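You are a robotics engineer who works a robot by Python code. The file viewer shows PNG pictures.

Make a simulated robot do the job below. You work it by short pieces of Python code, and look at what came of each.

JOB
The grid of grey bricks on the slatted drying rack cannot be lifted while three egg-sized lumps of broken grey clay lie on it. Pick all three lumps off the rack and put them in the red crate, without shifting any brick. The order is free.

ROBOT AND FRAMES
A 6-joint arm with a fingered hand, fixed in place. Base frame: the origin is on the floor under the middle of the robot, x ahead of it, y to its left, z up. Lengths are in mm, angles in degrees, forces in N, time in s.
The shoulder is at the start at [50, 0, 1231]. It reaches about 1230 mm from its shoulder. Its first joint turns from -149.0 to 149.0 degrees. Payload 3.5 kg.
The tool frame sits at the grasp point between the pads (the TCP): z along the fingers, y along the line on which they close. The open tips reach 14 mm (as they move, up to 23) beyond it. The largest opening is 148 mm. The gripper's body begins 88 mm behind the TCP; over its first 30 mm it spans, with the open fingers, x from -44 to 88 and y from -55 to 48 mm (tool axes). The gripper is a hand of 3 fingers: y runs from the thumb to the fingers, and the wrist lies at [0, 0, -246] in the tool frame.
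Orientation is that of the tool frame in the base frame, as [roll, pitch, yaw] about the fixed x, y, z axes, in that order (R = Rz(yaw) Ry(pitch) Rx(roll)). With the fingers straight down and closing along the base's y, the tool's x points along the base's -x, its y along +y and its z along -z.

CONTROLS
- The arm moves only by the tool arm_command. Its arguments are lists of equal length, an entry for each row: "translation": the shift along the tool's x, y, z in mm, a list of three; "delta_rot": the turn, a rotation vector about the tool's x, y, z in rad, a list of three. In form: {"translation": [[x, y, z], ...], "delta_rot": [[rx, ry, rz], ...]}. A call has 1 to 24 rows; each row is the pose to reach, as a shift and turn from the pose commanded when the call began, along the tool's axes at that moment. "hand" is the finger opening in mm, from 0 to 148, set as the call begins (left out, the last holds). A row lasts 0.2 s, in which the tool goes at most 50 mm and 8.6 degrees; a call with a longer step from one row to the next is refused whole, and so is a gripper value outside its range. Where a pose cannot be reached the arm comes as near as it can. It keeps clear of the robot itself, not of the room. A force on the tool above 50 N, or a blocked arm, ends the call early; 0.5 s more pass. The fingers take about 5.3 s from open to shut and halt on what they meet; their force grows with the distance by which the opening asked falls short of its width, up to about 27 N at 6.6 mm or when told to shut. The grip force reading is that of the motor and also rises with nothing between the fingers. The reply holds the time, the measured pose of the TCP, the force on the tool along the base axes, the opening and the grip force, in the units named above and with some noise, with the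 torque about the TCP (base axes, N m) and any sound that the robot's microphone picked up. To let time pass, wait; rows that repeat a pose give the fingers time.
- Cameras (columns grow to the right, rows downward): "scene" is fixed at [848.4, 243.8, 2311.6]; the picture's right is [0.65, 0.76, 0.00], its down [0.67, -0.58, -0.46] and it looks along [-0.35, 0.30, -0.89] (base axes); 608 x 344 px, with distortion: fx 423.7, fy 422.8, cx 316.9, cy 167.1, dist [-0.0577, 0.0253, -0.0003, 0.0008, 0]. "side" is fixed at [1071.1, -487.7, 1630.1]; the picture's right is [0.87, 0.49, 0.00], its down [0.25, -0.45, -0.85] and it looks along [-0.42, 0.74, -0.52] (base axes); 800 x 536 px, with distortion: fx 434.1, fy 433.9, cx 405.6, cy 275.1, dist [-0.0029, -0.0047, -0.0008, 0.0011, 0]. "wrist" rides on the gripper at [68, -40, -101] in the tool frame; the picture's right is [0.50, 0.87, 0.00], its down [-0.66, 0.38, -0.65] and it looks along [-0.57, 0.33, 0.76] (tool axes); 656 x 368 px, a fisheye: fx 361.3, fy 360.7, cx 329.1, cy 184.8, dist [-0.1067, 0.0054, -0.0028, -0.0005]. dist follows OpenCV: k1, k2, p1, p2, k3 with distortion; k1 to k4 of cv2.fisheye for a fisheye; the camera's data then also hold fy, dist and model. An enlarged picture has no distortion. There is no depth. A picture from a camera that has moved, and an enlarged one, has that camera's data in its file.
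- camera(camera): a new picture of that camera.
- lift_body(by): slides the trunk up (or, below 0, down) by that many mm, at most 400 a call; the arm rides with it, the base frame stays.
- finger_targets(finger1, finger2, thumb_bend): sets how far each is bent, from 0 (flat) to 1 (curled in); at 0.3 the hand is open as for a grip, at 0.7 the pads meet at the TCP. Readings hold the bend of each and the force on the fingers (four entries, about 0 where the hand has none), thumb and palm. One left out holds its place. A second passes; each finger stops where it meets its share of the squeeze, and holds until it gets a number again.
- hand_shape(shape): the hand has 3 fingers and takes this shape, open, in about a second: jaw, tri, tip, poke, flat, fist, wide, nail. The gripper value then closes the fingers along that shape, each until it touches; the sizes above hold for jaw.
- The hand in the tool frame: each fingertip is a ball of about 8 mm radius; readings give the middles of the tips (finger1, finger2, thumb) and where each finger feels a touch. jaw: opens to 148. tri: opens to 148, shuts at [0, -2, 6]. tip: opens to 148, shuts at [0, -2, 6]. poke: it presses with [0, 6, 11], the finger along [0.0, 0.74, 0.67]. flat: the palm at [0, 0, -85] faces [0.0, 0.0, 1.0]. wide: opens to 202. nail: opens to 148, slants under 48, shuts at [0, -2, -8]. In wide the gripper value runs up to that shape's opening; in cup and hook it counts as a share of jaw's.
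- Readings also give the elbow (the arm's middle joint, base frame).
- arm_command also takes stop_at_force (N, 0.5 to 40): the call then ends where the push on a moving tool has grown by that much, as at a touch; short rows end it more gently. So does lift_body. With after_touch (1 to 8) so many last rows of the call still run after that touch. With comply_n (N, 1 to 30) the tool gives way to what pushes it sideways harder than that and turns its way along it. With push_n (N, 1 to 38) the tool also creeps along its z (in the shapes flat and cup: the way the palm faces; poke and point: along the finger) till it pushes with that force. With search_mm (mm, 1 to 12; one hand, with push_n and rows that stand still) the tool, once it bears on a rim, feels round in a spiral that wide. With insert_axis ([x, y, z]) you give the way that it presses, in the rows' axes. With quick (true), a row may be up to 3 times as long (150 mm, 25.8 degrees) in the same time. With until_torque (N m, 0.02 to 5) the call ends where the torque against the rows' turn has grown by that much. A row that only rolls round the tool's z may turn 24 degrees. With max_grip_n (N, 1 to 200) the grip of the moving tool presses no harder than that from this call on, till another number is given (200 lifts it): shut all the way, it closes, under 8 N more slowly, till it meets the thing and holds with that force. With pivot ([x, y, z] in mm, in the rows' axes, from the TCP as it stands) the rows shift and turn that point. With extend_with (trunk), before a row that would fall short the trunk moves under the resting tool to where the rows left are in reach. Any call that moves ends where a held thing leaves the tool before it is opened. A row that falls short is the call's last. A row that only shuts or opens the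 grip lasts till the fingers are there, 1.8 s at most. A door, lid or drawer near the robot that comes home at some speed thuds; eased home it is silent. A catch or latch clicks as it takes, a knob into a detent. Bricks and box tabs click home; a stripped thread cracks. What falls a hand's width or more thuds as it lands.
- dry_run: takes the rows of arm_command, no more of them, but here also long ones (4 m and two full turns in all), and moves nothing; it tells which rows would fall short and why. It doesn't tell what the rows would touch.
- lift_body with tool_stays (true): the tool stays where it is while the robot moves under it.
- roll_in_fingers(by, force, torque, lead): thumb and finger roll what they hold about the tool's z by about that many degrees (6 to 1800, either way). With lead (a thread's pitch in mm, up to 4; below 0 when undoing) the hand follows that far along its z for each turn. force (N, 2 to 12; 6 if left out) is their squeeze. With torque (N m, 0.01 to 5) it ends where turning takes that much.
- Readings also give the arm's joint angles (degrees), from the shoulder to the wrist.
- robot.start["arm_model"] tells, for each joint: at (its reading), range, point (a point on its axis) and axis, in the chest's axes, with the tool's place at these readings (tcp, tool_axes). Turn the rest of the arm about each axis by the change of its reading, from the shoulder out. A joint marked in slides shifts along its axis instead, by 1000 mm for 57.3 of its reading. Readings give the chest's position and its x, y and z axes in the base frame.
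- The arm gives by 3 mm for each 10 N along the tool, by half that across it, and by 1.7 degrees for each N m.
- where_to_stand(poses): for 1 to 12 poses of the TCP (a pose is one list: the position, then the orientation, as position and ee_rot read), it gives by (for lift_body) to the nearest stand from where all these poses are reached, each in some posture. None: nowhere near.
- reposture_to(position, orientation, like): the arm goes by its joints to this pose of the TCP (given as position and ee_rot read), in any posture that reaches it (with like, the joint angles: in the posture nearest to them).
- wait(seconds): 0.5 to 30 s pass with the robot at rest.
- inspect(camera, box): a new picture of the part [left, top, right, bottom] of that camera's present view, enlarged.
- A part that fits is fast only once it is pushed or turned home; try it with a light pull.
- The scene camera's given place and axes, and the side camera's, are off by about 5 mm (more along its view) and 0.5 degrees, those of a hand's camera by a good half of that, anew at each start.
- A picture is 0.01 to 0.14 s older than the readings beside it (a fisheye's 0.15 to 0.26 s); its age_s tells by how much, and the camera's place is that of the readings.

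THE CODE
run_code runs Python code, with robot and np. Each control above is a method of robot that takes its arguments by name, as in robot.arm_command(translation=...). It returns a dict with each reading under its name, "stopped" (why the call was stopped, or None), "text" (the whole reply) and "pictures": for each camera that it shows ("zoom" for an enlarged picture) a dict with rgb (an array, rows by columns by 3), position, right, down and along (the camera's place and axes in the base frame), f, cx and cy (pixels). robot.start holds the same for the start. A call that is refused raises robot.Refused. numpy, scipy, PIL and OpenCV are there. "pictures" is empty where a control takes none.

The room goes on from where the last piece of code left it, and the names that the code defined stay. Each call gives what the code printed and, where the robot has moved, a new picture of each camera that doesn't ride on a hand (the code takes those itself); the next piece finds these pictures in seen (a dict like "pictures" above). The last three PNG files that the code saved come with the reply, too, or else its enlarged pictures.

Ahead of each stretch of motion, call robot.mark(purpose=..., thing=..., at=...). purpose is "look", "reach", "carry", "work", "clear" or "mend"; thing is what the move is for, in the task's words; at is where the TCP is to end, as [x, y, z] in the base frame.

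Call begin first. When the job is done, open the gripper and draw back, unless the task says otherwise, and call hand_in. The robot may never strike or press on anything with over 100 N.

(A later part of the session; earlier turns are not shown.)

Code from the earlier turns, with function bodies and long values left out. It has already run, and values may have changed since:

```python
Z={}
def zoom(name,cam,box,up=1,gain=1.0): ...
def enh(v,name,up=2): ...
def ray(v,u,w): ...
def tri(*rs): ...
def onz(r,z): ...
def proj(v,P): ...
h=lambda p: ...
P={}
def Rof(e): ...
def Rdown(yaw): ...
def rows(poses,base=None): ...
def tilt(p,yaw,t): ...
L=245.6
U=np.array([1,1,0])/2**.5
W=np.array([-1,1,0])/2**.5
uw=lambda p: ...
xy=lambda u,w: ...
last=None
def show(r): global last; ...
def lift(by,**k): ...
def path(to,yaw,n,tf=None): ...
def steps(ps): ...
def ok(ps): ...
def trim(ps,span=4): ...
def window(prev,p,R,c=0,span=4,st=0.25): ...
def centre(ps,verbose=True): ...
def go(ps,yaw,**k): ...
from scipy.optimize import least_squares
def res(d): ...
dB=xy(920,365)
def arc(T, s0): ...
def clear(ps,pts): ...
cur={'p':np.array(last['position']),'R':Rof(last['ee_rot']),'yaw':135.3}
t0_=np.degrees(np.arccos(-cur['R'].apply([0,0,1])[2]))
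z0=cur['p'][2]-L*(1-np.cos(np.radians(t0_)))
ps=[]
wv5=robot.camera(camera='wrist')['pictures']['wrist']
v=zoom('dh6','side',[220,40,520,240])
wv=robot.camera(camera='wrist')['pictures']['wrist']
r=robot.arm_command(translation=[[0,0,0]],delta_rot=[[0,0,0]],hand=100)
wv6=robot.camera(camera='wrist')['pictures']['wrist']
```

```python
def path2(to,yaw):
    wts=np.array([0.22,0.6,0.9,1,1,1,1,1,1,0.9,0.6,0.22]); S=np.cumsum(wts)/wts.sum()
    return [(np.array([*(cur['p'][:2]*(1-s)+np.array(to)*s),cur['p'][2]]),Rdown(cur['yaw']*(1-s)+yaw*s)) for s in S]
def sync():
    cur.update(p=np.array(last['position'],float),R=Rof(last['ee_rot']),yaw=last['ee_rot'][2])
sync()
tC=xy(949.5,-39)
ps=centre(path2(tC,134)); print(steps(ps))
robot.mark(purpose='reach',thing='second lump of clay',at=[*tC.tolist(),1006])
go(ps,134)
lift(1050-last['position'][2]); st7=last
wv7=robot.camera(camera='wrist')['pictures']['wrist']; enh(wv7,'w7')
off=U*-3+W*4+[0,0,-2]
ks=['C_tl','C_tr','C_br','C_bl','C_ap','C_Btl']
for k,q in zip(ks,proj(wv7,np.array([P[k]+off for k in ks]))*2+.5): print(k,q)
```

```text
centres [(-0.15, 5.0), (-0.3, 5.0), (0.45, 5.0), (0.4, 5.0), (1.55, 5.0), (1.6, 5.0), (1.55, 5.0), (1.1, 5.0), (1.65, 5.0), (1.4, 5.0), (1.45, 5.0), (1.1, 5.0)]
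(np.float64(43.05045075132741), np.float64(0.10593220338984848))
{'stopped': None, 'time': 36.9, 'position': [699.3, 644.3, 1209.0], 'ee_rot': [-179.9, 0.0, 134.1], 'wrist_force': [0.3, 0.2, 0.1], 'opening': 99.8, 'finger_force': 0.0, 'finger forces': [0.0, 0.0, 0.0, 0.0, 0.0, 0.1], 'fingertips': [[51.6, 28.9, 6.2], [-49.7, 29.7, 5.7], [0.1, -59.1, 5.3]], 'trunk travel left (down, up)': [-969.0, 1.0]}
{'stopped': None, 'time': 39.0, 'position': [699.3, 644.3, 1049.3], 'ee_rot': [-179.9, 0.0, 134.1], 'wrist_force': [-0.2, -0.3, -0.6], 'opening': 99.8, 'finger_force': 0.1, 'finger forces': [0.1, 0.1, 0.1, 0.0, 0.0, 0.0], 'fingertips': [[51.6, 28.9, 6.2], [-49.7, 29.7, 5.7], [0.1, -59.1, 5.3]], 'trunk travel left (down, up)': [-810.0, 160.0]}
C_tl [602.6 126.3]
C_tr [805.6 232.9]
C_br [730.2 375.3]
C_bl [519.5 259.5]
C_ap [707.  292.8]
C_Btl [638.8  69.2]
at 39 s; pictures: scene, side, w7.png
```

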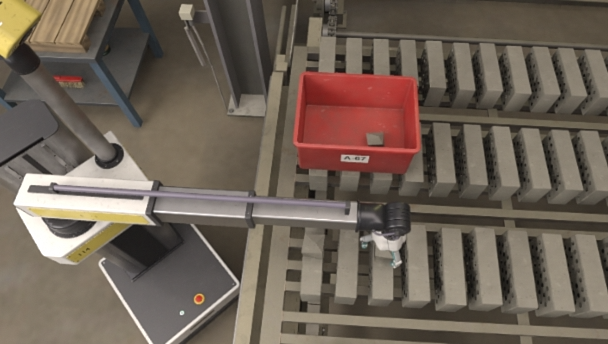

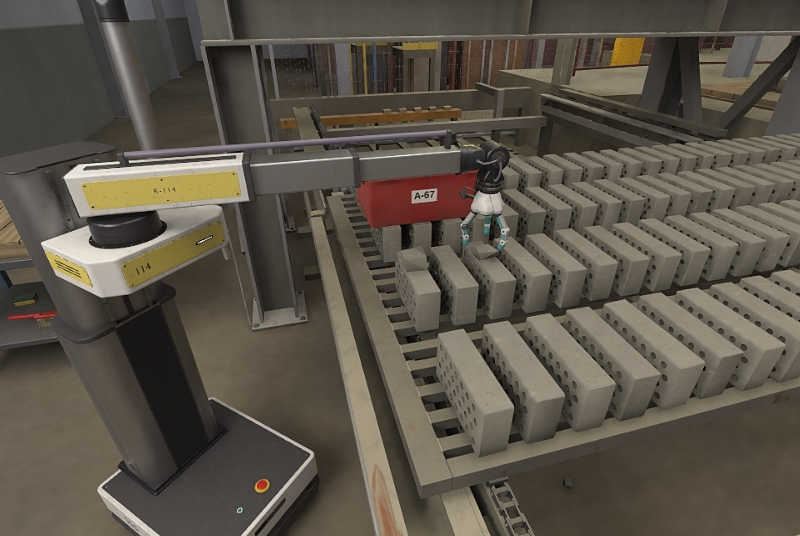

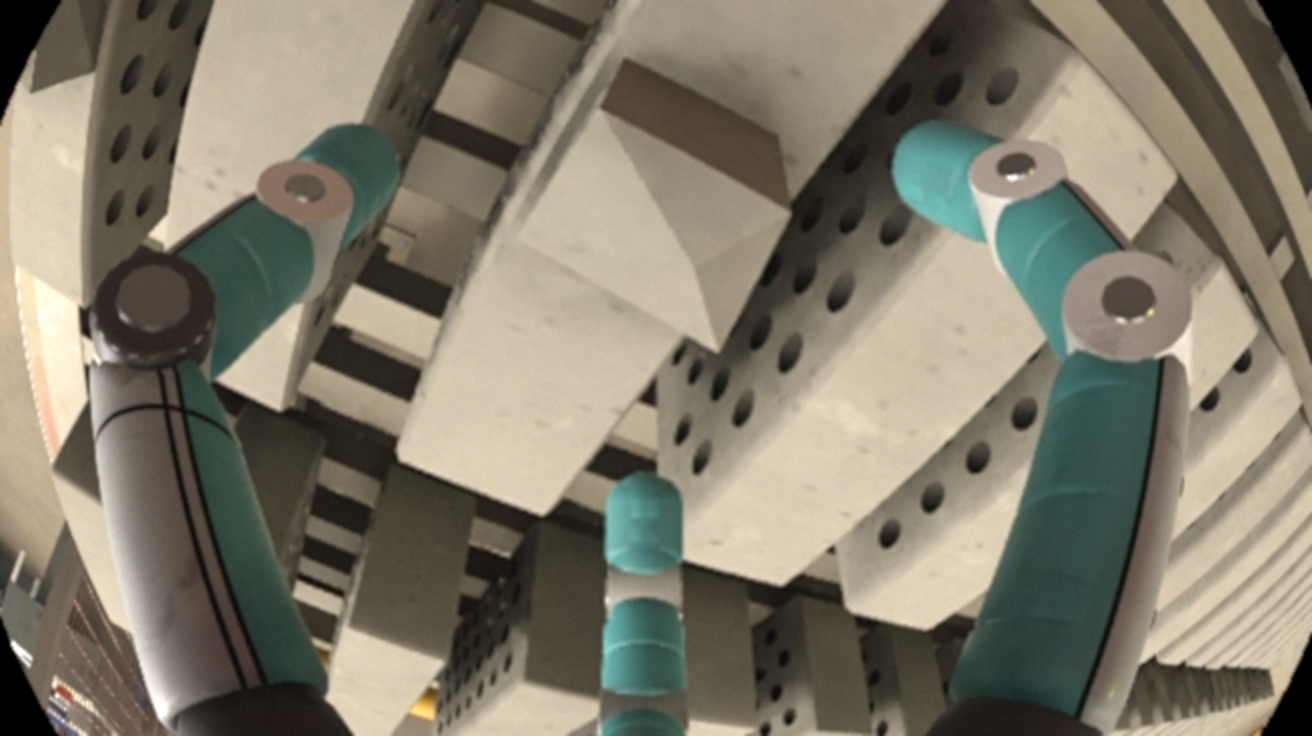

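```python
v=zoom('wz7','wrist',[235,10,435,200]);enh(v,'wz')
print(v['age_s'])
ob={'C_tl':(602,108),'C_tr':(791,212),'C_br':(717,352),'C_bl':(520,240),'C_ap':(698,267),'C_Btl':(627,60)}
def fit(v,ob):
    s=least_squares(lambda d:np.concatenate([(proj(v,P[k]+d)[0]-h(o))/v['f']*150 for k,o in ob.items()]),np.zeros(3)); print('fit',uw(s.x),s.fun); return s.x
fit(wv7,ob)
for k,q in zip(ks,proj(v,np.array([P[k]+off for k in ks]))*2+.5): print(k,q)
```

```text
wz7 (656, 656, 3) 1011.9 306.8 594.1
0.239
fit [ -4.5   3.  -11.8] [-0.9  0.6 -0.2 -0.1  0.7 -0.2 -0.2 -0.3 -0.3  0.1  1.2 -0.2]
C_tl [447.9 465.5]
C_tr [1040.2  790. ]
C_br [ 815.2 1203.4]
C_bl [213.3 869.7]
C_ap [750.4 970.2]
C_Btl [553.6 271.7]
at 39 s; pictures: wz.png
```

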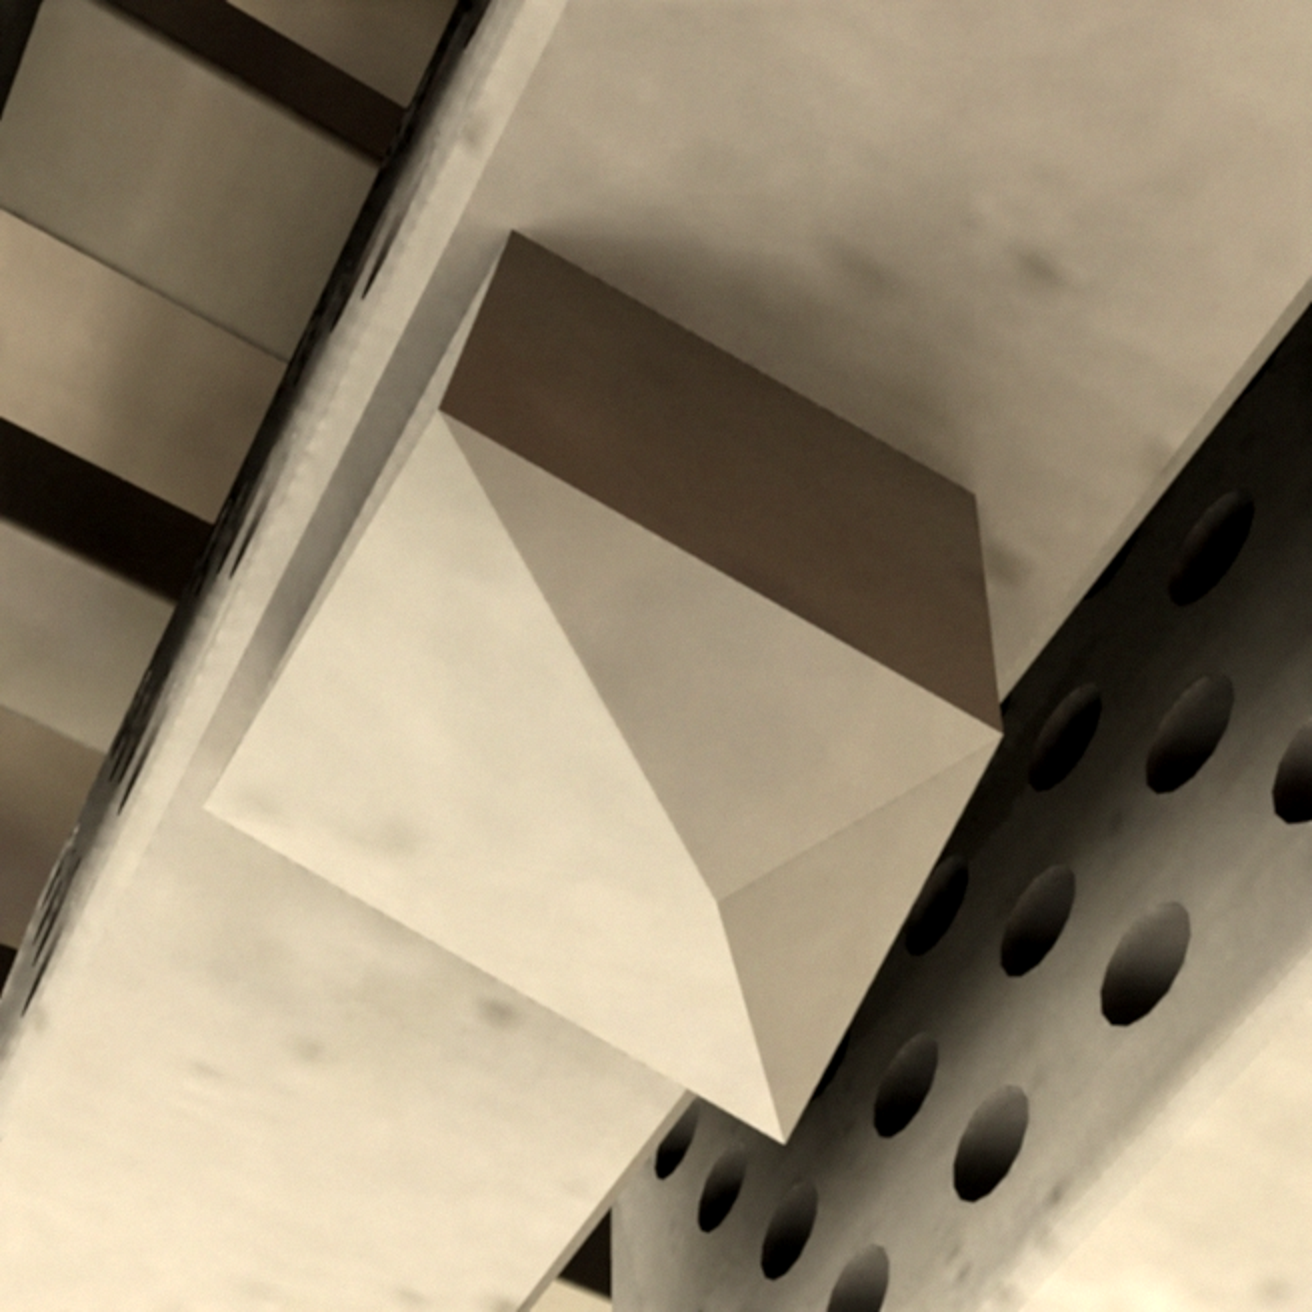

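```python
ob={'C_tl':(439,408),'C_tr':(1003,735),'C_br':(784,1144),'C_bl':(205,806),'C_ap':(718,904),'C_Btl':(512,230)}
fit(Z['wz7'],ob)
v=zoom('dh7','side',[445,205,535,275]);enh(v,'dh7')
v=zoom('sh7','scene',[345,220,425,280]);enh(v,'sh7')
Rm=Rof(st7['ee_rot']); tips7=np.array(st7['position'])+Rm.apply(st7['fingertips'])
print('side',proj(Z['dh7'],tips7)*2+.5); print('scene',proj(Z['sh7'],tips7)*2+.5)
print(Z['wz7']['position'],wv7['position'])
```

```text
fit [-5.1  3.7 -9.6] [-1.   0.3 -0.3 -0.4  0.3 -0.2 -0.3  0.3  0.1 -0.1  1.3  0. ]
dh7 (538, 800, 3) 3331.6 -247.5 538.1
sh7 (346, 608, 3) 2403.8 -84.5 -301.4
side [[724.  417.5]
 [943.3 638. ]
 [410.5 574.2]]
scene [[698.2 133.4]
 [699.6 498. ]
 [371.6 286.9]]
[ 622.2  667.3 1149.1] [ 622.2  667.3 1149.1]
at 39 s; pictures: dh7.png, sh7.png
```

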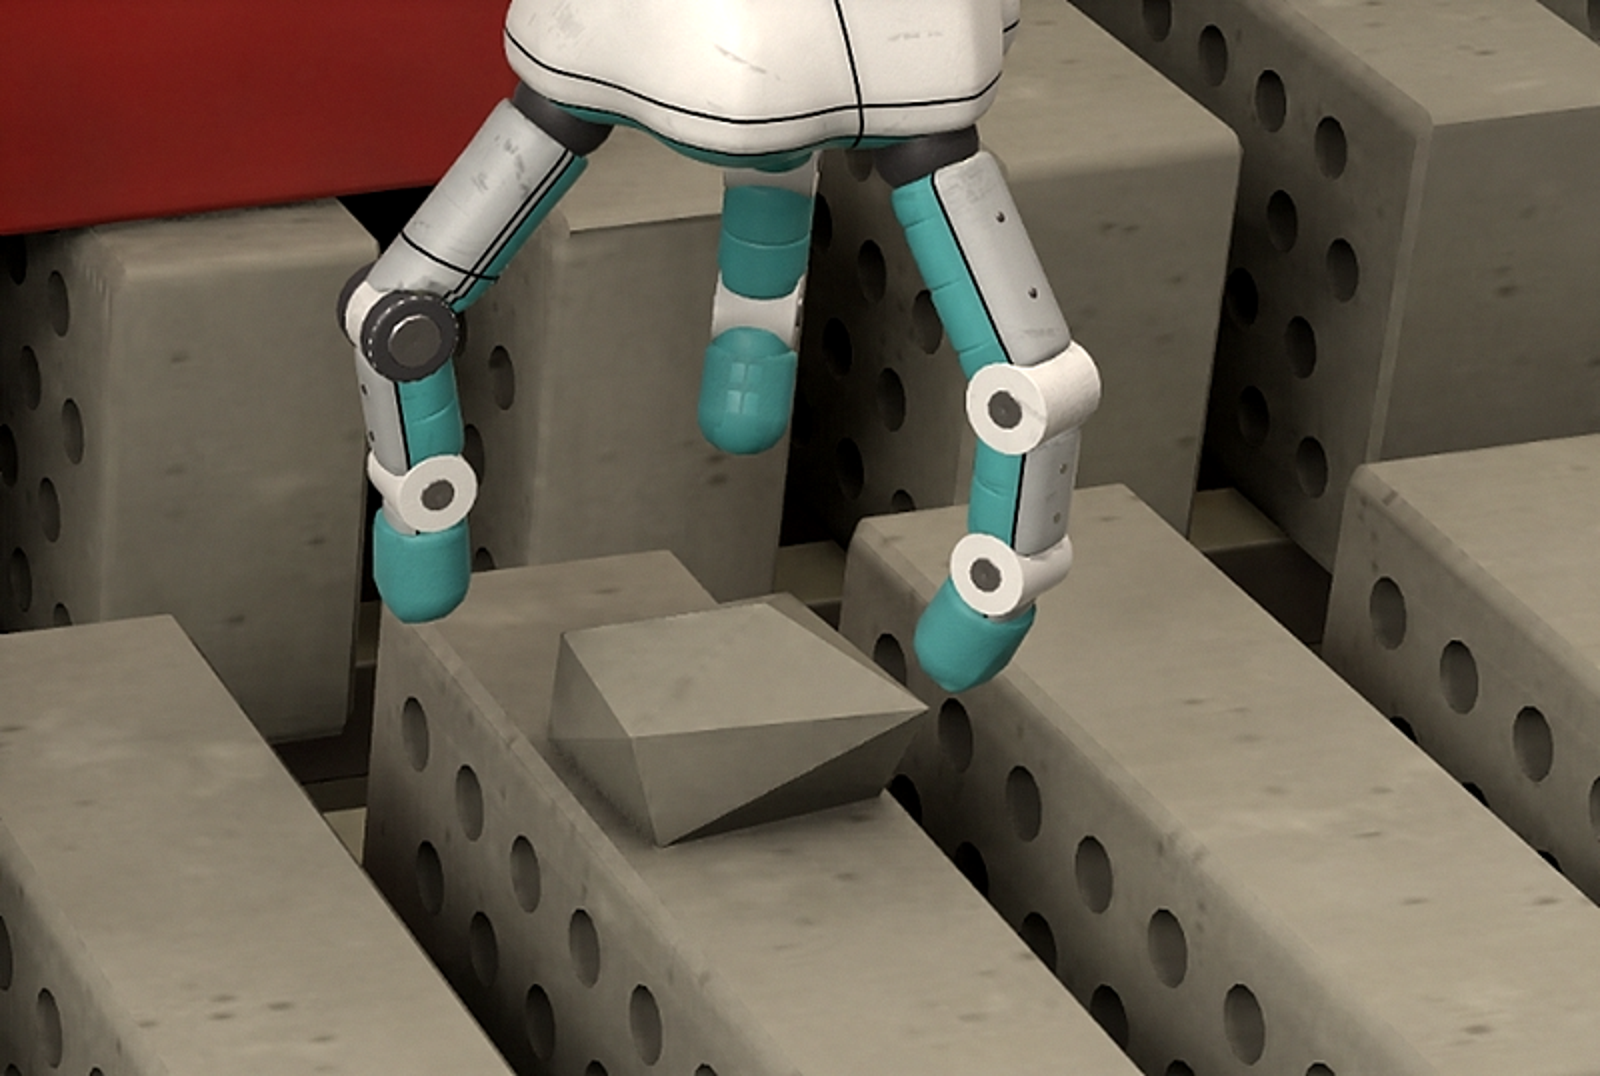

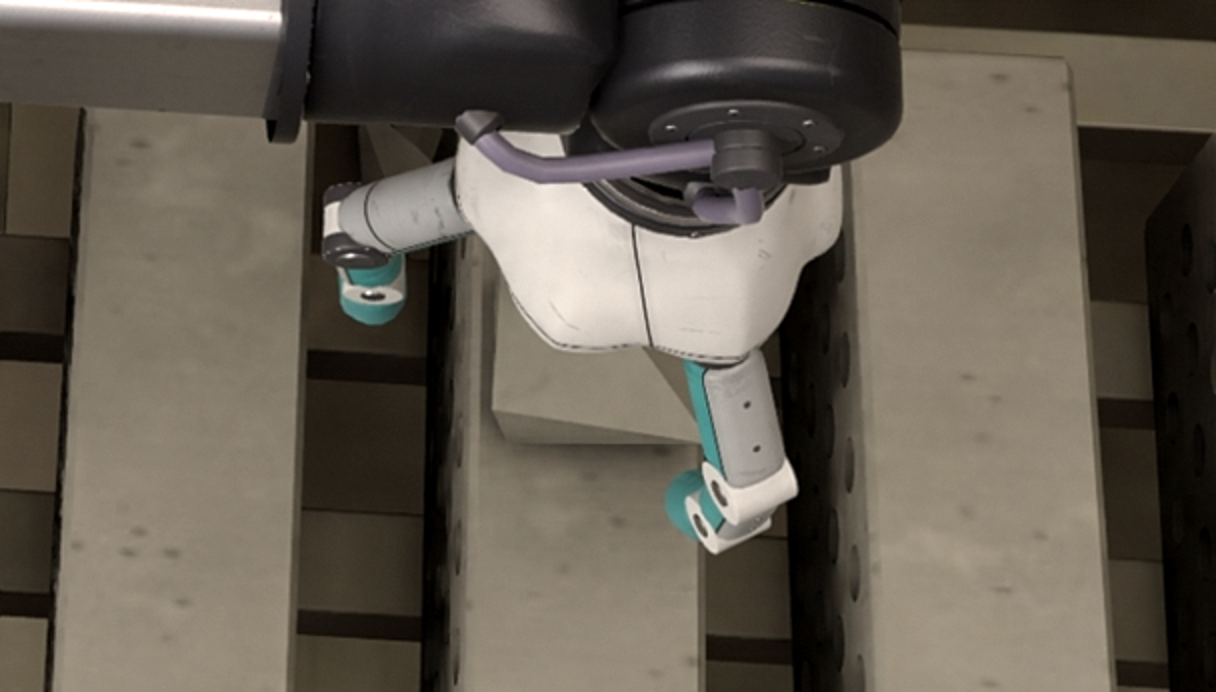

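```python
robot.mark(purpose='reach',thing='second lump of clay',at=[*tC.tolist(),1006])
lift(1005.5-last['position'][2],stop_at_force=4)
if not last['stopped']:
    r=robot.arm_command(translation=[[0,0,0]],delta_rot=[[0,0,0]],hand=0,max_grip_n=15); show(r); print(r['text'])
wv=robot.camera(camera='wrist')['pictures']['wrist']; enh(wv,'w3',1)
v=zoom('dh8','side',[445,215,535,285]);enh(v,'dh8',1)
```

```text
{'stopped': None, 'time': 42.3, 'position': [698.2, 644.2, 1005.6], 'ee_rot': [-179.9, 0.0, 134.1], 'wrist_force': [-0.5, 0.0, 1.1], 'opening': 99.8, 'finger_force': 0.0, 'finger forces': [0.1, 0.0, 0.0, 0.0, 0.0, 0.0], 'fingertips': [[51.6, 28.9, 6.2], [-49.7, 29.7, 5.7], [0.1, -59.1, 5.3]], 'trunk travel left (down, up)': [-766.0, 204.0]}
{'stopped': None, 'time': 45.4, 'position': [698.2, 644.0, 1005.8], 'ee_rot': [-179.9, 0.0, 134.1], 'wrist_force': [-1.3, 0.0, 0.4], 'opening': 44.3, 'finger_force': 15.1, 'finger forces': [10.0, 10.5, 0.0, 0.0, 11.0, 0.1], 'fingertips': [[28.4, 14.5, 4.8], [-28.0, 16.2, 5.0], [0.1, -24.2, 5.2]], 'trunk travel left (down, up)': [-766.0, 204.0]}
time: 45.4
position: [698.2, 644.0, 1005.8]
ee_rot: [-179.9, 0.0, 134.1]
wrist_force: [-1.3, 0.0, 0.4]
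mean force: [0.04, -0.04, 0.22]
moment: [0.07, 0.02, 0.0]
opening: 44.3
finger_force: 15.1
shape: jaw
bend: [0.58, 0.57, 0.6]
finger forces: [10.0, 10.5, 0.0, 0.0, 11.0, 0.1]
fingertips: [[28.4, 14.5, 4.8], [-28.0, 16.2, 5.0], [0.1, -24.2, 5.2]]
touch: [[23.0, 14.9, 5.9], [-24.1, 15.7, 3.6], [-0.5, -19.6, 2.5]]
joint angles: [-44.8, 0.0, 13.1, 14.0, 0.0, -90.0, 0.8]
elbow: [627.6, 575.0, 1250.9]
joints allow a turn about the tool's z of: [170.0, -170.0]
trunk travel left (down, up): [-766.0, 204.0]
chest position: [-0.2, 0.4, 1251.6]
chest axes: [[1.0, -0.0001, 0.0], [0.0001, 1.0, -0.0002], [0.0, 0.0002, 1.0]]
dh8 (538, 800, 3) 3331.6 -247.5 461.3
at 45 s; pictures: scene, side, w3.png, dh8.png
```

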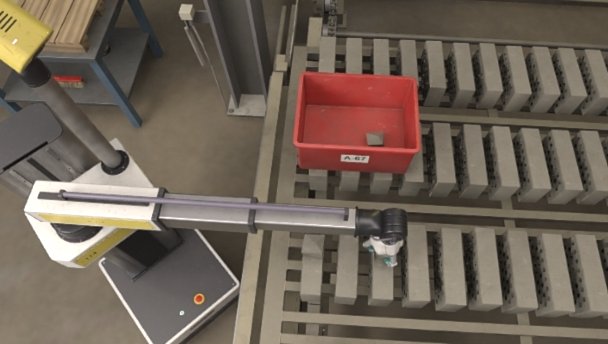

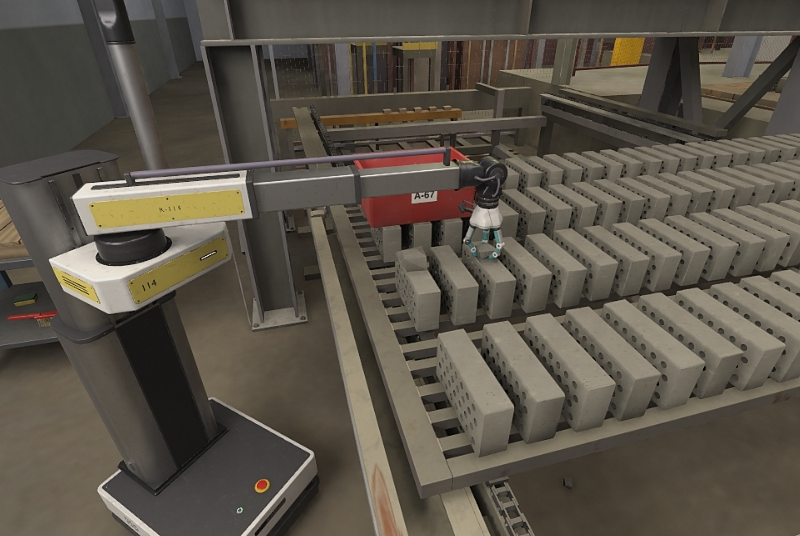

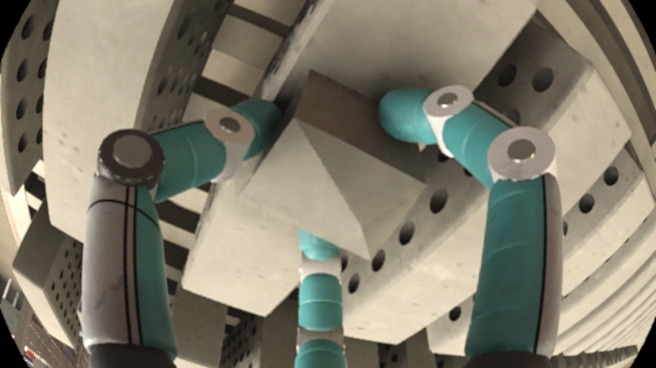

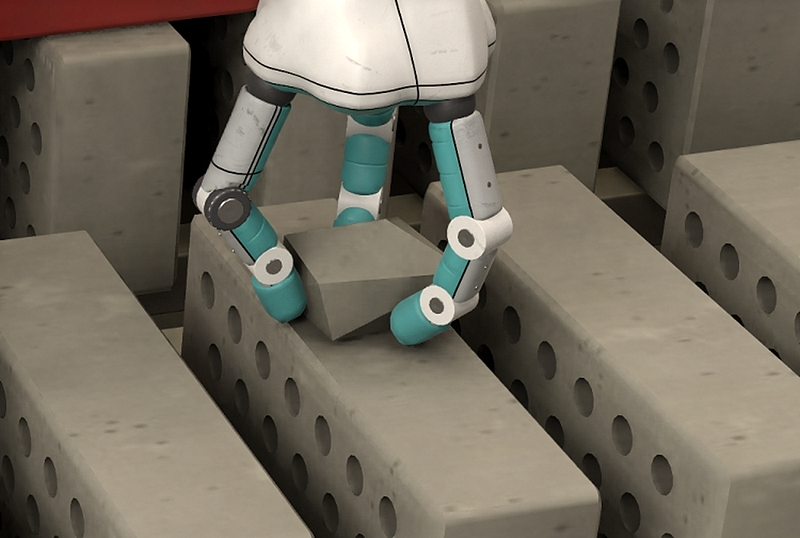

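```python
dC=xy(842,365)
robot.mark(purpose='carry',thing='second lump of clay',at=[*dC.tolist(),1008])
lift(203)
ff=last['finger forces']; assert not last['stopped'] and last['opening']>36 and min(ff[0],ff[1])>6 and ff[4]>2
v=zoom('dh9','side',[455,140,545,210]);enh(v,'dh9',1)
sync()
ps=centre(path2(dC,135)); print(steps(ps))
wv=robot.camera(camera='wrist')['pictures']['wrist']; enh(wv,'w3',1)
```

```text
{'stopped': None, 'time': 48.3, 'position': [699.8, 643.3, 1208.8], 'ee_rot': [-179.9, 0.0, 134.1], 'wrist_force': [0.0, 0.1, -0.7], 'opening': 45.2, 'finger_force': 15.0, 'finger forces': [10.0, 10.9, 0.0, 0.0, 9.8, 0.0], 'fingertips': [[28.4, 14.5, 4.8], [-28.0, 16.2, 5.0], [0.5, -22.7, 3.9]], 'trunk travel left (down, up)': [-969.0, 1.0]}
dh9 (538, 800, 3) 3331.6 -323.9 1036.7
centres [(-0.25, 5.0), (-0.4, 5.0), (0.15, 5.0), (-0.1, 5.0), (0.85, 5.0), (0.6, 5.0), (0.35, 5.0), (-0.3, 5.0), (0.25, 5.0), (-0.4, 5.0), (-0.45, 5.0), (-0.8, 5.0)]
(np.float64(44.39920756921838), np.float64(0.10217598904870206))
at 48 s; pictures: scene, side, dh9.png, w3.png
```

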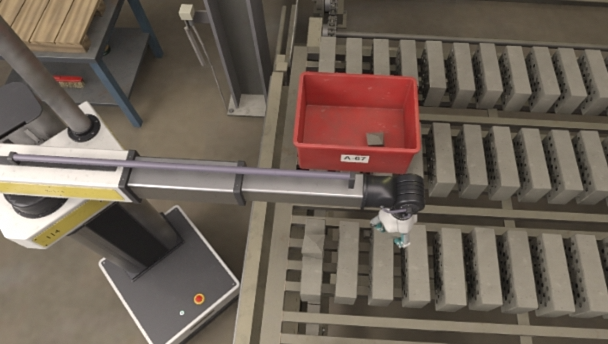

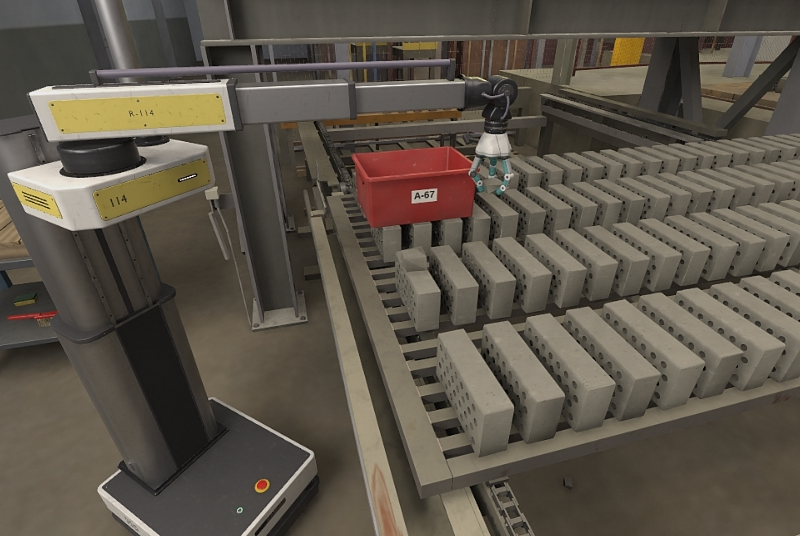

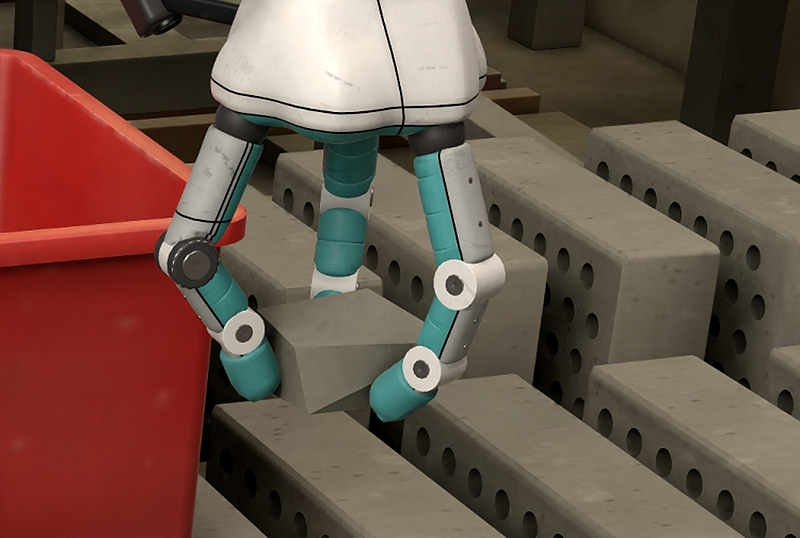

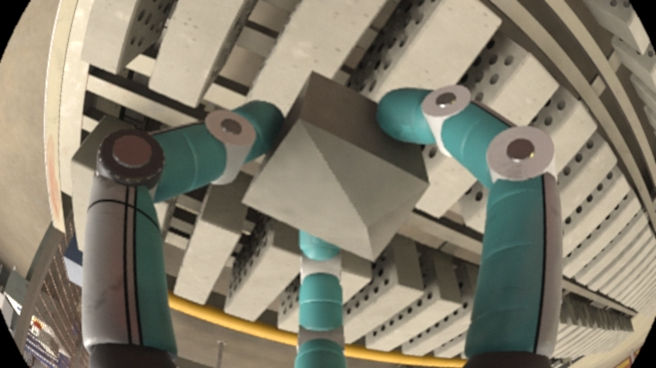

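```python
robot.mark(purpose='carry',thing='second lump of clay',at=[*dC.tolist(),1008])
go(ps,135)
assert np.linalg.norm(np.array(last['position'][:2])-dC)<5 and last['opening']>36
lift(1026-last['position'][2])
assert not last['stopped']
lift(1005.5-last['position'][2],stop_at_force=3)
wv=robot.camera(camera='wrist')['pictures']['wrist']; enh(wv,'w5',1)
```

```text
{'stopped': None, 'time': 51.1, 'position': [337.1, 854.1, 1209.1], 'ee_rot': [180.0, -0.1, 135.0], 'wrist_force': [-0.3, -0.3, -1.2], 'opening': 44.8, 'finger_force': 15.3, 'finger forces': [10.5, 11.4, 0.0, 0.1, 9.4, 0.1], 'fingertips': [[27.1, 15.5, 5.3], [-28.0, 16.2, 5.0], [0.5, -22.7, 3.9]], 'trunk travel left (down, up)': [-969.0, 1.0]}
{'stopped': None, 'time': 53.5, 'position': [338.2, 853.9, 1024.8], 'ee_rot': [180.0, -0.1, 135.0], 'wrist_force': [0.2, 0.0, -1.6], 'opening': 44.2, 'finger_force': 14.3, 'finger forces': [10.5, 11.4, 0.0, 0.1, 7.9, 0.0], 'fingertips': [[27.1, 15.5, 5.3], [-28.7, 15.2, 4.7], [0.1, -24.4, 4.4]], 'trunk travel left (down, up)': [-786.0, 184.0]}
{'stopped': 'the force on the tool changed by as much as was asked; the commanded pose is now the measured one', 'time': 55.4, 'position': [336.9, 854.9, 1008.9], 'ee_rot': [180.0, -0.2, 135.0], 'wrist_force': [-1.4, -0.7, -1.2], 'opening': 44.2, 'finger_force': 14.8, 'finger forces': [11.7, 11.7, 0.0, 0.0, 8.3, 0.1], 'fingertips': [[27.5, 14.2, 4.7], [-27.4, 14.8, 5.3], [0.1, -24.4, 4.4]], 'trunk travel left (down, up)': [-769.0, 201.0]}
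at 55 s; pictures: scene, side, w5.png
```

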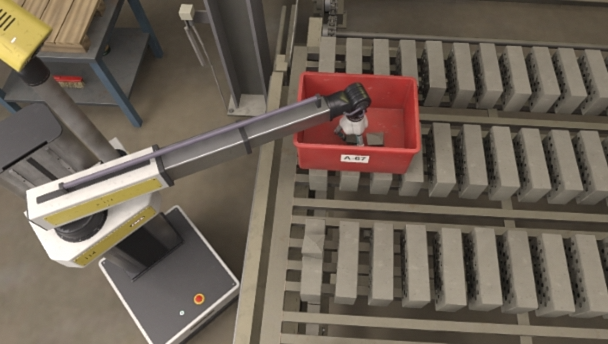

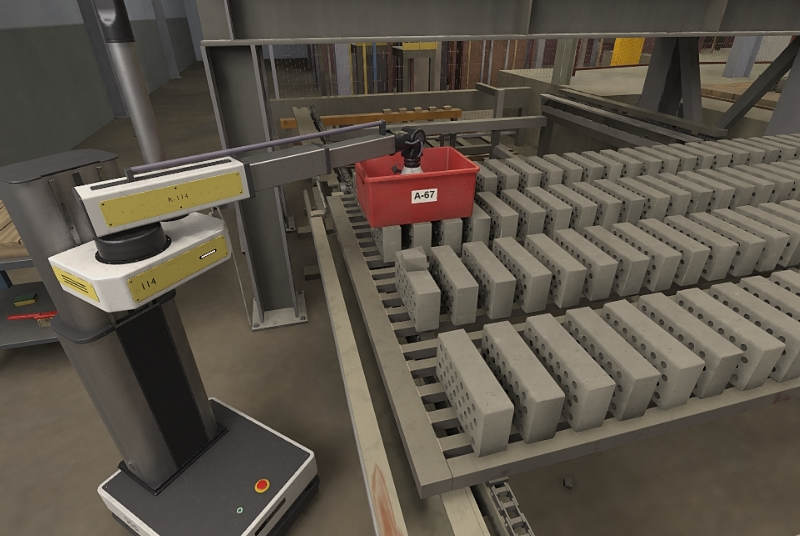

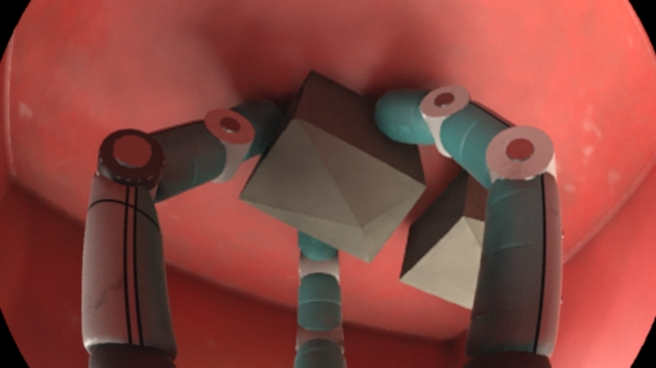

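```python
robot.mark(purpose='clear',thing='second lump of clay',at=[*dC.tolist(),1208])
r=robot.arm_command(translation=[[0,0,0]],delta_rot=[[0,0,0]],hand=96); show(r)
assert r['opening']>70 and max(r['finger forces'])<1.5
lift(200); assert not last['stopped']
wv=robot.camera(camera='wrist')['pictures']['wrist']; enh(wv,'w6',1)
sync()
tA=xy(726,-40.5)
ps=centre(path2(tA,135)); print(steps(ps))
robot.mark(purpose='reach',thing='third lump of clay',at=[*tA.tolist(),1010])
go(ps,135,hand=112)
lift(1055-last['position'][2]); st8=last
wv8=robot.camera(camera='wrist')['pictures']['wrist']; enh(wv8,'w7')
ks=['A_tl','A_tr','A_br','A_bl','A_ap','A_Btl']
for k,q in zip(ks,proj(wv8,np.array([P[k]+off for k in ks]))*2+.5): print(k,q)
```

```text
{'stopped': None, 'time': 57.5, 'position': [336.9, 855.1, 1008.9], 'ee_rot': [180.0, -0.1, 135.0], 'wrist_force': [0.3, 0.8, 0.2], 'opening': 100.8, 'finger_force': 0.0, 'finger forces': [0.0, 0.3, 0.0, 0.0, 0.0, 0.0], 'fingertips': [[48.3, 28.4, 6.0], [-51.9, 30.6, 6.2], [-0.3, -56.7, 6.2]], 'trunk travel left (down, up)': [-769.0, 201.0]}
{'stopped': None, 'time': 60.2, 'position': [337.8, 855.4, 1207.7], 'ee_rot': [180.0, -0.1, 135.0], 'wrist_force': [-0.8, 0.9, 0.0], 'opening': 97.5, 'finger_force': 0.1, 'finger forces': [0.0, 0.0, 0.0, 0.0, 0.0, 0.0], 'fingertips': [[48.3, 28.4, 6.0], [-47.2, 28.5, 5.3], [-0.3, -56.7, 6.2]], 'trunk travel left (down, up)': [-969.0, 1.0]}
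centres [(-0.2, 5.1), (-0.35, 5.0), (0.4, 5.0), (0.35, 5.0), (1.4, 5.0), (1.25, 5.0), (1.1, 5.0), (0.65, 5.0), (1.3, 5.0), (0.85, 5.0), (0.9, 5.0), (0.65, 5.0)]
(np.float64(44.84289319523742), np.float64(0.1))
{'stopped': None, 'time': 63.2, 'position': [543.2, 480.5, 1208.3], 'ee_rot': [180.0, -0.2, 135.0], 'wrist_force': [0.2, 0.0, -0.1], 'opening': 110.2, 'finger_force': 0.1, 'finger forces': [0.1, 0.0, 0.0, 0.2, 0.1, 0.0], 'fingertips': [[55.0, 31.8, 6.1], [-54.6, 31.9, 5.9], [-0.2, -63.5, 6.1]], 'trunk travel left (down, up)': [-969.0, 1.0]}
{'stopped': None, 'time': 65.4, 'position': [543.1, 482.1, 1056.2], 'ee_rot': [180.0, -0.1, 135.0], 'wrist_force': [-0.2, -0.2, -0.2], 'opening': 110.2, 'finger_force': 0.0, 'finger forces': [0.0, 0.0, 0.0, 0.0, 0.0, 0.0], 'fingertips': [[55.0, 31.8, 6.1], [-54.6, 31.9, 5.9], [-0.2, -63.5, 6.1]], 'trunk travel left (down, up)': [-816.0, 154.0]}
A_tl [641.9  57. ]
A_tr [910.7 224.9]
A_br [738.2 380.7]
A_bl [481.6 290. ]
A_ap [726.4 304.2]
A_Btl [609.9  43.2]
at 65 s; pictures: scene, side, w6.png, w7.png
```

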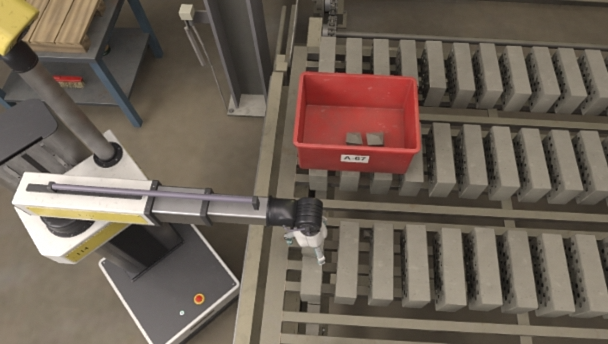

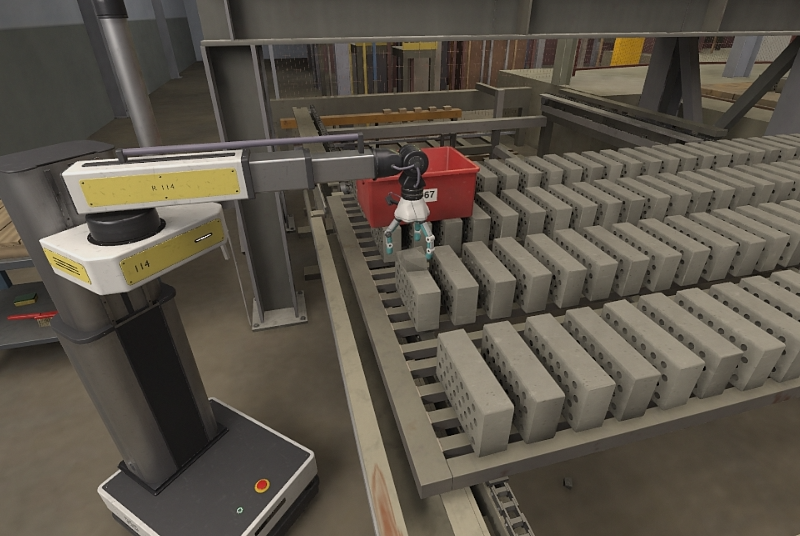

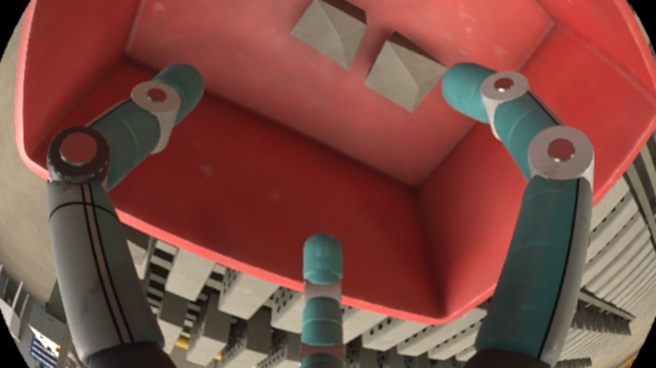

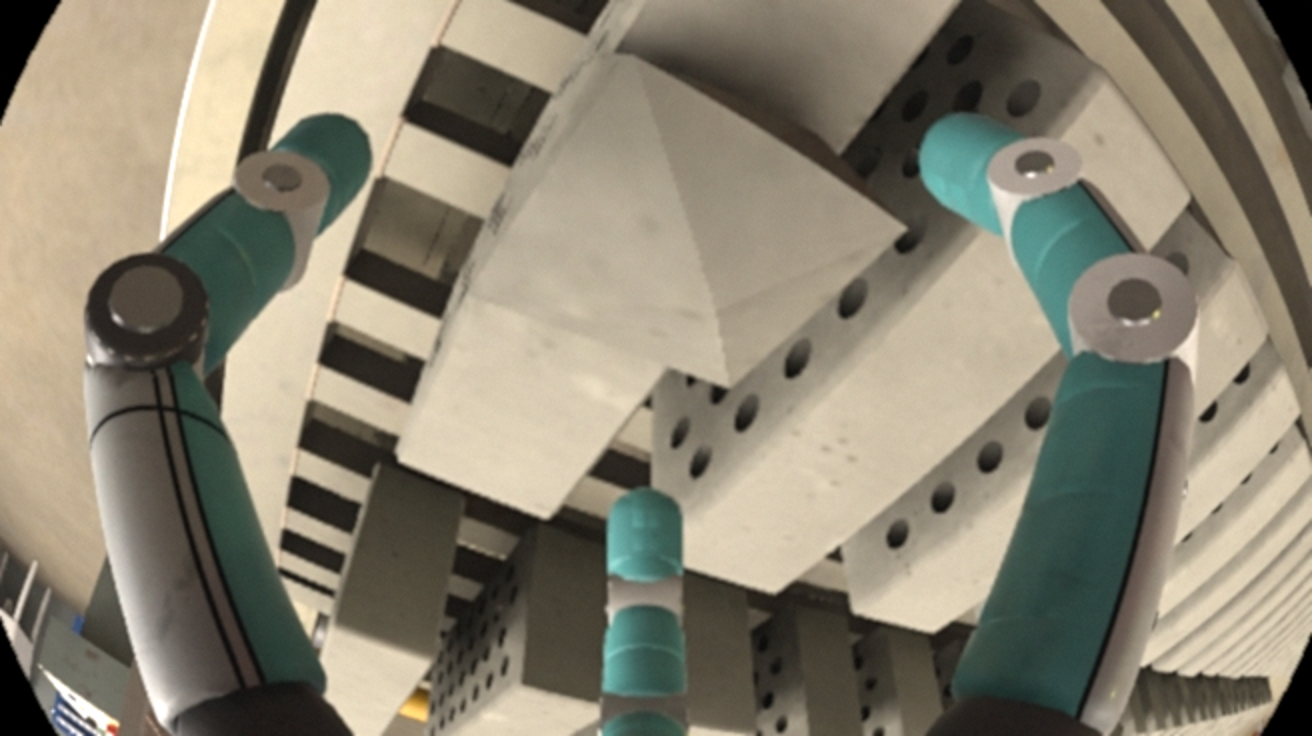

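```python
robot.mark(purpose='reach',thing='third lump of clay',at=[*tA.tolist(),1009])
lift(1009-last['position'][2],stop_at_force=4)
if not last['stopped']:
    r=robot.arm_command(translation=[[0,0,0]],delta_rot=[[0,0,0]],hand=0,max_grip_n=17); show(r); print(r['text'])
wv=robot.camera(camera='wrist')['pictures']['wrist']; enh(wv,'w3',1)
v=zoom('dh10','side',[370,220,460,290]);enh(v,'dh10',1)
```

```text
{'stopped': None, 'time': 68.8, 'position': [542.0, 482.9, 1009.4], 'ee_rot': [180.0, -0.1, 135.0], 'wrist_force': [-0.1, -0.2, 0.1], 'opening': 110.2, 'finger_force': 0.1, 'finger forces': [0.0, 0.1, 0.0, 0.0, 0.0, 0.0], 'fingertips': [[55.0, 31.8, 6.1], [-54.6, 31.9, 5.9], [-0.2, -63.5, 6.1]], 'trunk travel left (down, up)': [-769.0, 201.0]}
{'stopped': None, 'time': 72.2, 'position': [542.4, 481.0, 1008.5], 'ee_rot': [180.0, -0.1, 135.0], 'wrist_force': [-0.3, 0.0, 0.8], 'opening': 57.0, 'finger_force': 16.8, 'finger forces': [14.6, 12.8, 0.1, 0.1, 12.6, 0.0], 'fingertips': [[38.4, 22.1, 6.6], [-34.9, 18.1, 5.5], [0.4, -28.4, 4.7]], 'trunk travel left (down, up)': [-769.0, 201.0]}
time: 72.2
position: [542.4, 481.0, 1008.5]
ee_rot: [180.0, -0.1, 135.0]
wrist_force: [-0.3, 0.0, 0.8]
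mean force: [-0.2, 0.23, 0.04]
moment: [-0.02, -0.03, -0.05]
opening: 57.0
finger_force: 16.8
shape: jaw
bend: [0.5, 0.53, 0.58]
finger forces: [14.6, 12.8, 0.1, 0.1, 12.6, 0.0]
fingertips: [[38.4, 22.1, 6.6], [-34.9, 18.1, 5.5], [0.4, -28.4, 4.7]]
touch: [[33.3, 22.1, 5.0], [-29.9, 19.0, 4.8], [0.1, -23.5, 4.2]]
joint angles: [-44.3, 0.0, 6.8, 7.5, 0.1, -90.0, -0.7]
elbow: [469.0, 409.7, 1256.7]
joints allow a turn about the tool's z of: [170.0, -170.0]
trunk travel left (down, up): [-769.0, 201.0]
chest position: [0.3, -0.2, 1255.1]
chest axes: [[1.0, -0.0001, -0.0001], [0.0001, 1.0, -0.0002], [0.0001, 0.0002, 1.0]]
dh10 (538, 800, 3) 3331.6 327.9 422.9
at 72 s; pictures: scene, side, w3.png, dh10.png
```

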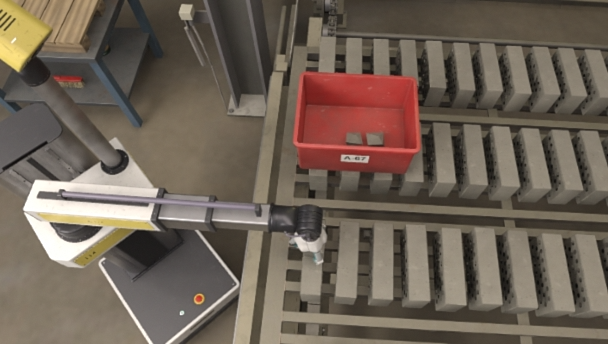

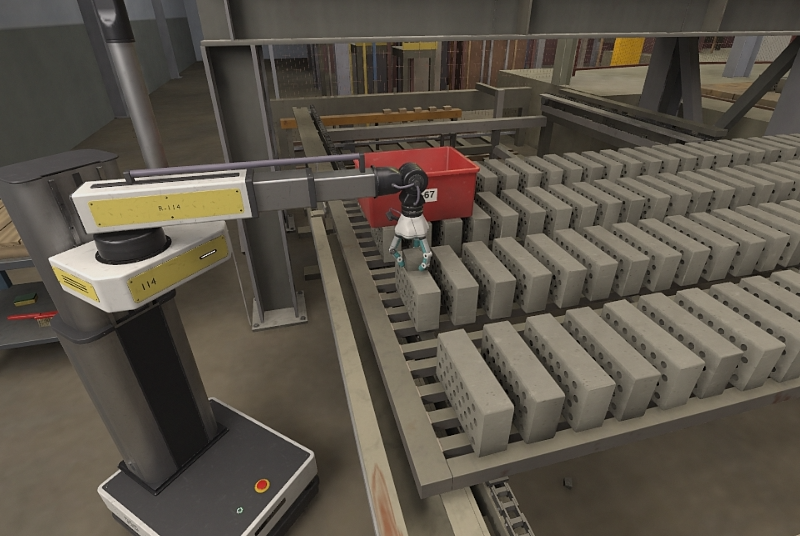

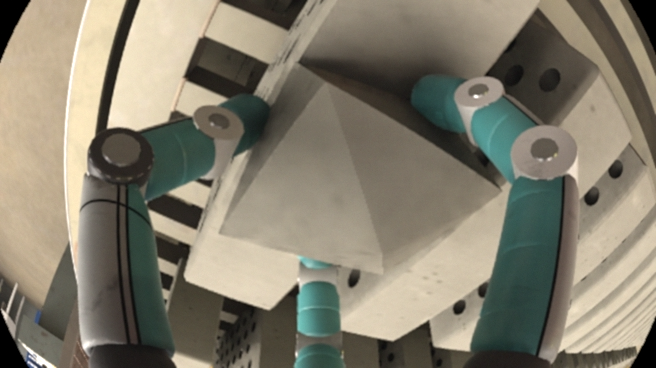

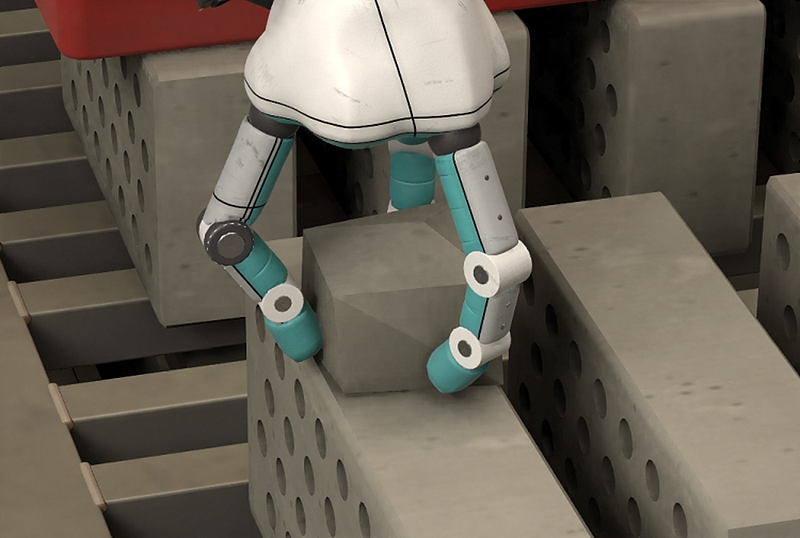

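```python
dA=xy(763,368)
robot.mark(purpose='carry',thing='third lump of clay',at=[*dA.tolist(),1012])
lift(200)
v=zoom('dh9','side',[370,150,460,220]);enh(v,'dh9',1)
wv=robot.camera(camera='wrist')['pictures']['wrist']; enh(wv,'w3',1)
sync()
ps=centre(path2(dA,135)); print(steps(ps))
```

```text
{'stopped': None, 'time': 75.0, 'position': [542.0, 482.7, 1209.2], 'ee_rot': [-179.9, -0.1, 135.0], 'wrist_force': [-0.6, 0.0, -2.5], 'opening': 56.4, 'finger_force': 16.7, 'finger forces': [17.1, 15.3, 0.0, 0.0, 9.6, 0.1], 'fingertips': [[38.4, 22.1, 6.6], [-33.2, 20.7, 5.1], [0.0, -26.9, 4.6]], 'trunk travel left (down, up)': [-969.0, 1.0]}
dh9 (538, 800, 3) 3331.6 327.9 960.5
centres [(-0.25, 5.0), (-0.4, 5.0), (0.35, 5.0), (0.2, 5.0), (1.35, 5.0), (1.2, 5.0), (1.05, 5.0), (0.5, 5.0), (1.05, 5.0), (0.6, 5.0), (0.55, 5.0), (0.4, 5.0)]
(np.float64(43.63047942250697), np.float64(0.14142134726243705))
at 75 s; pictures: scene, side, dh9.png, w3.png
```

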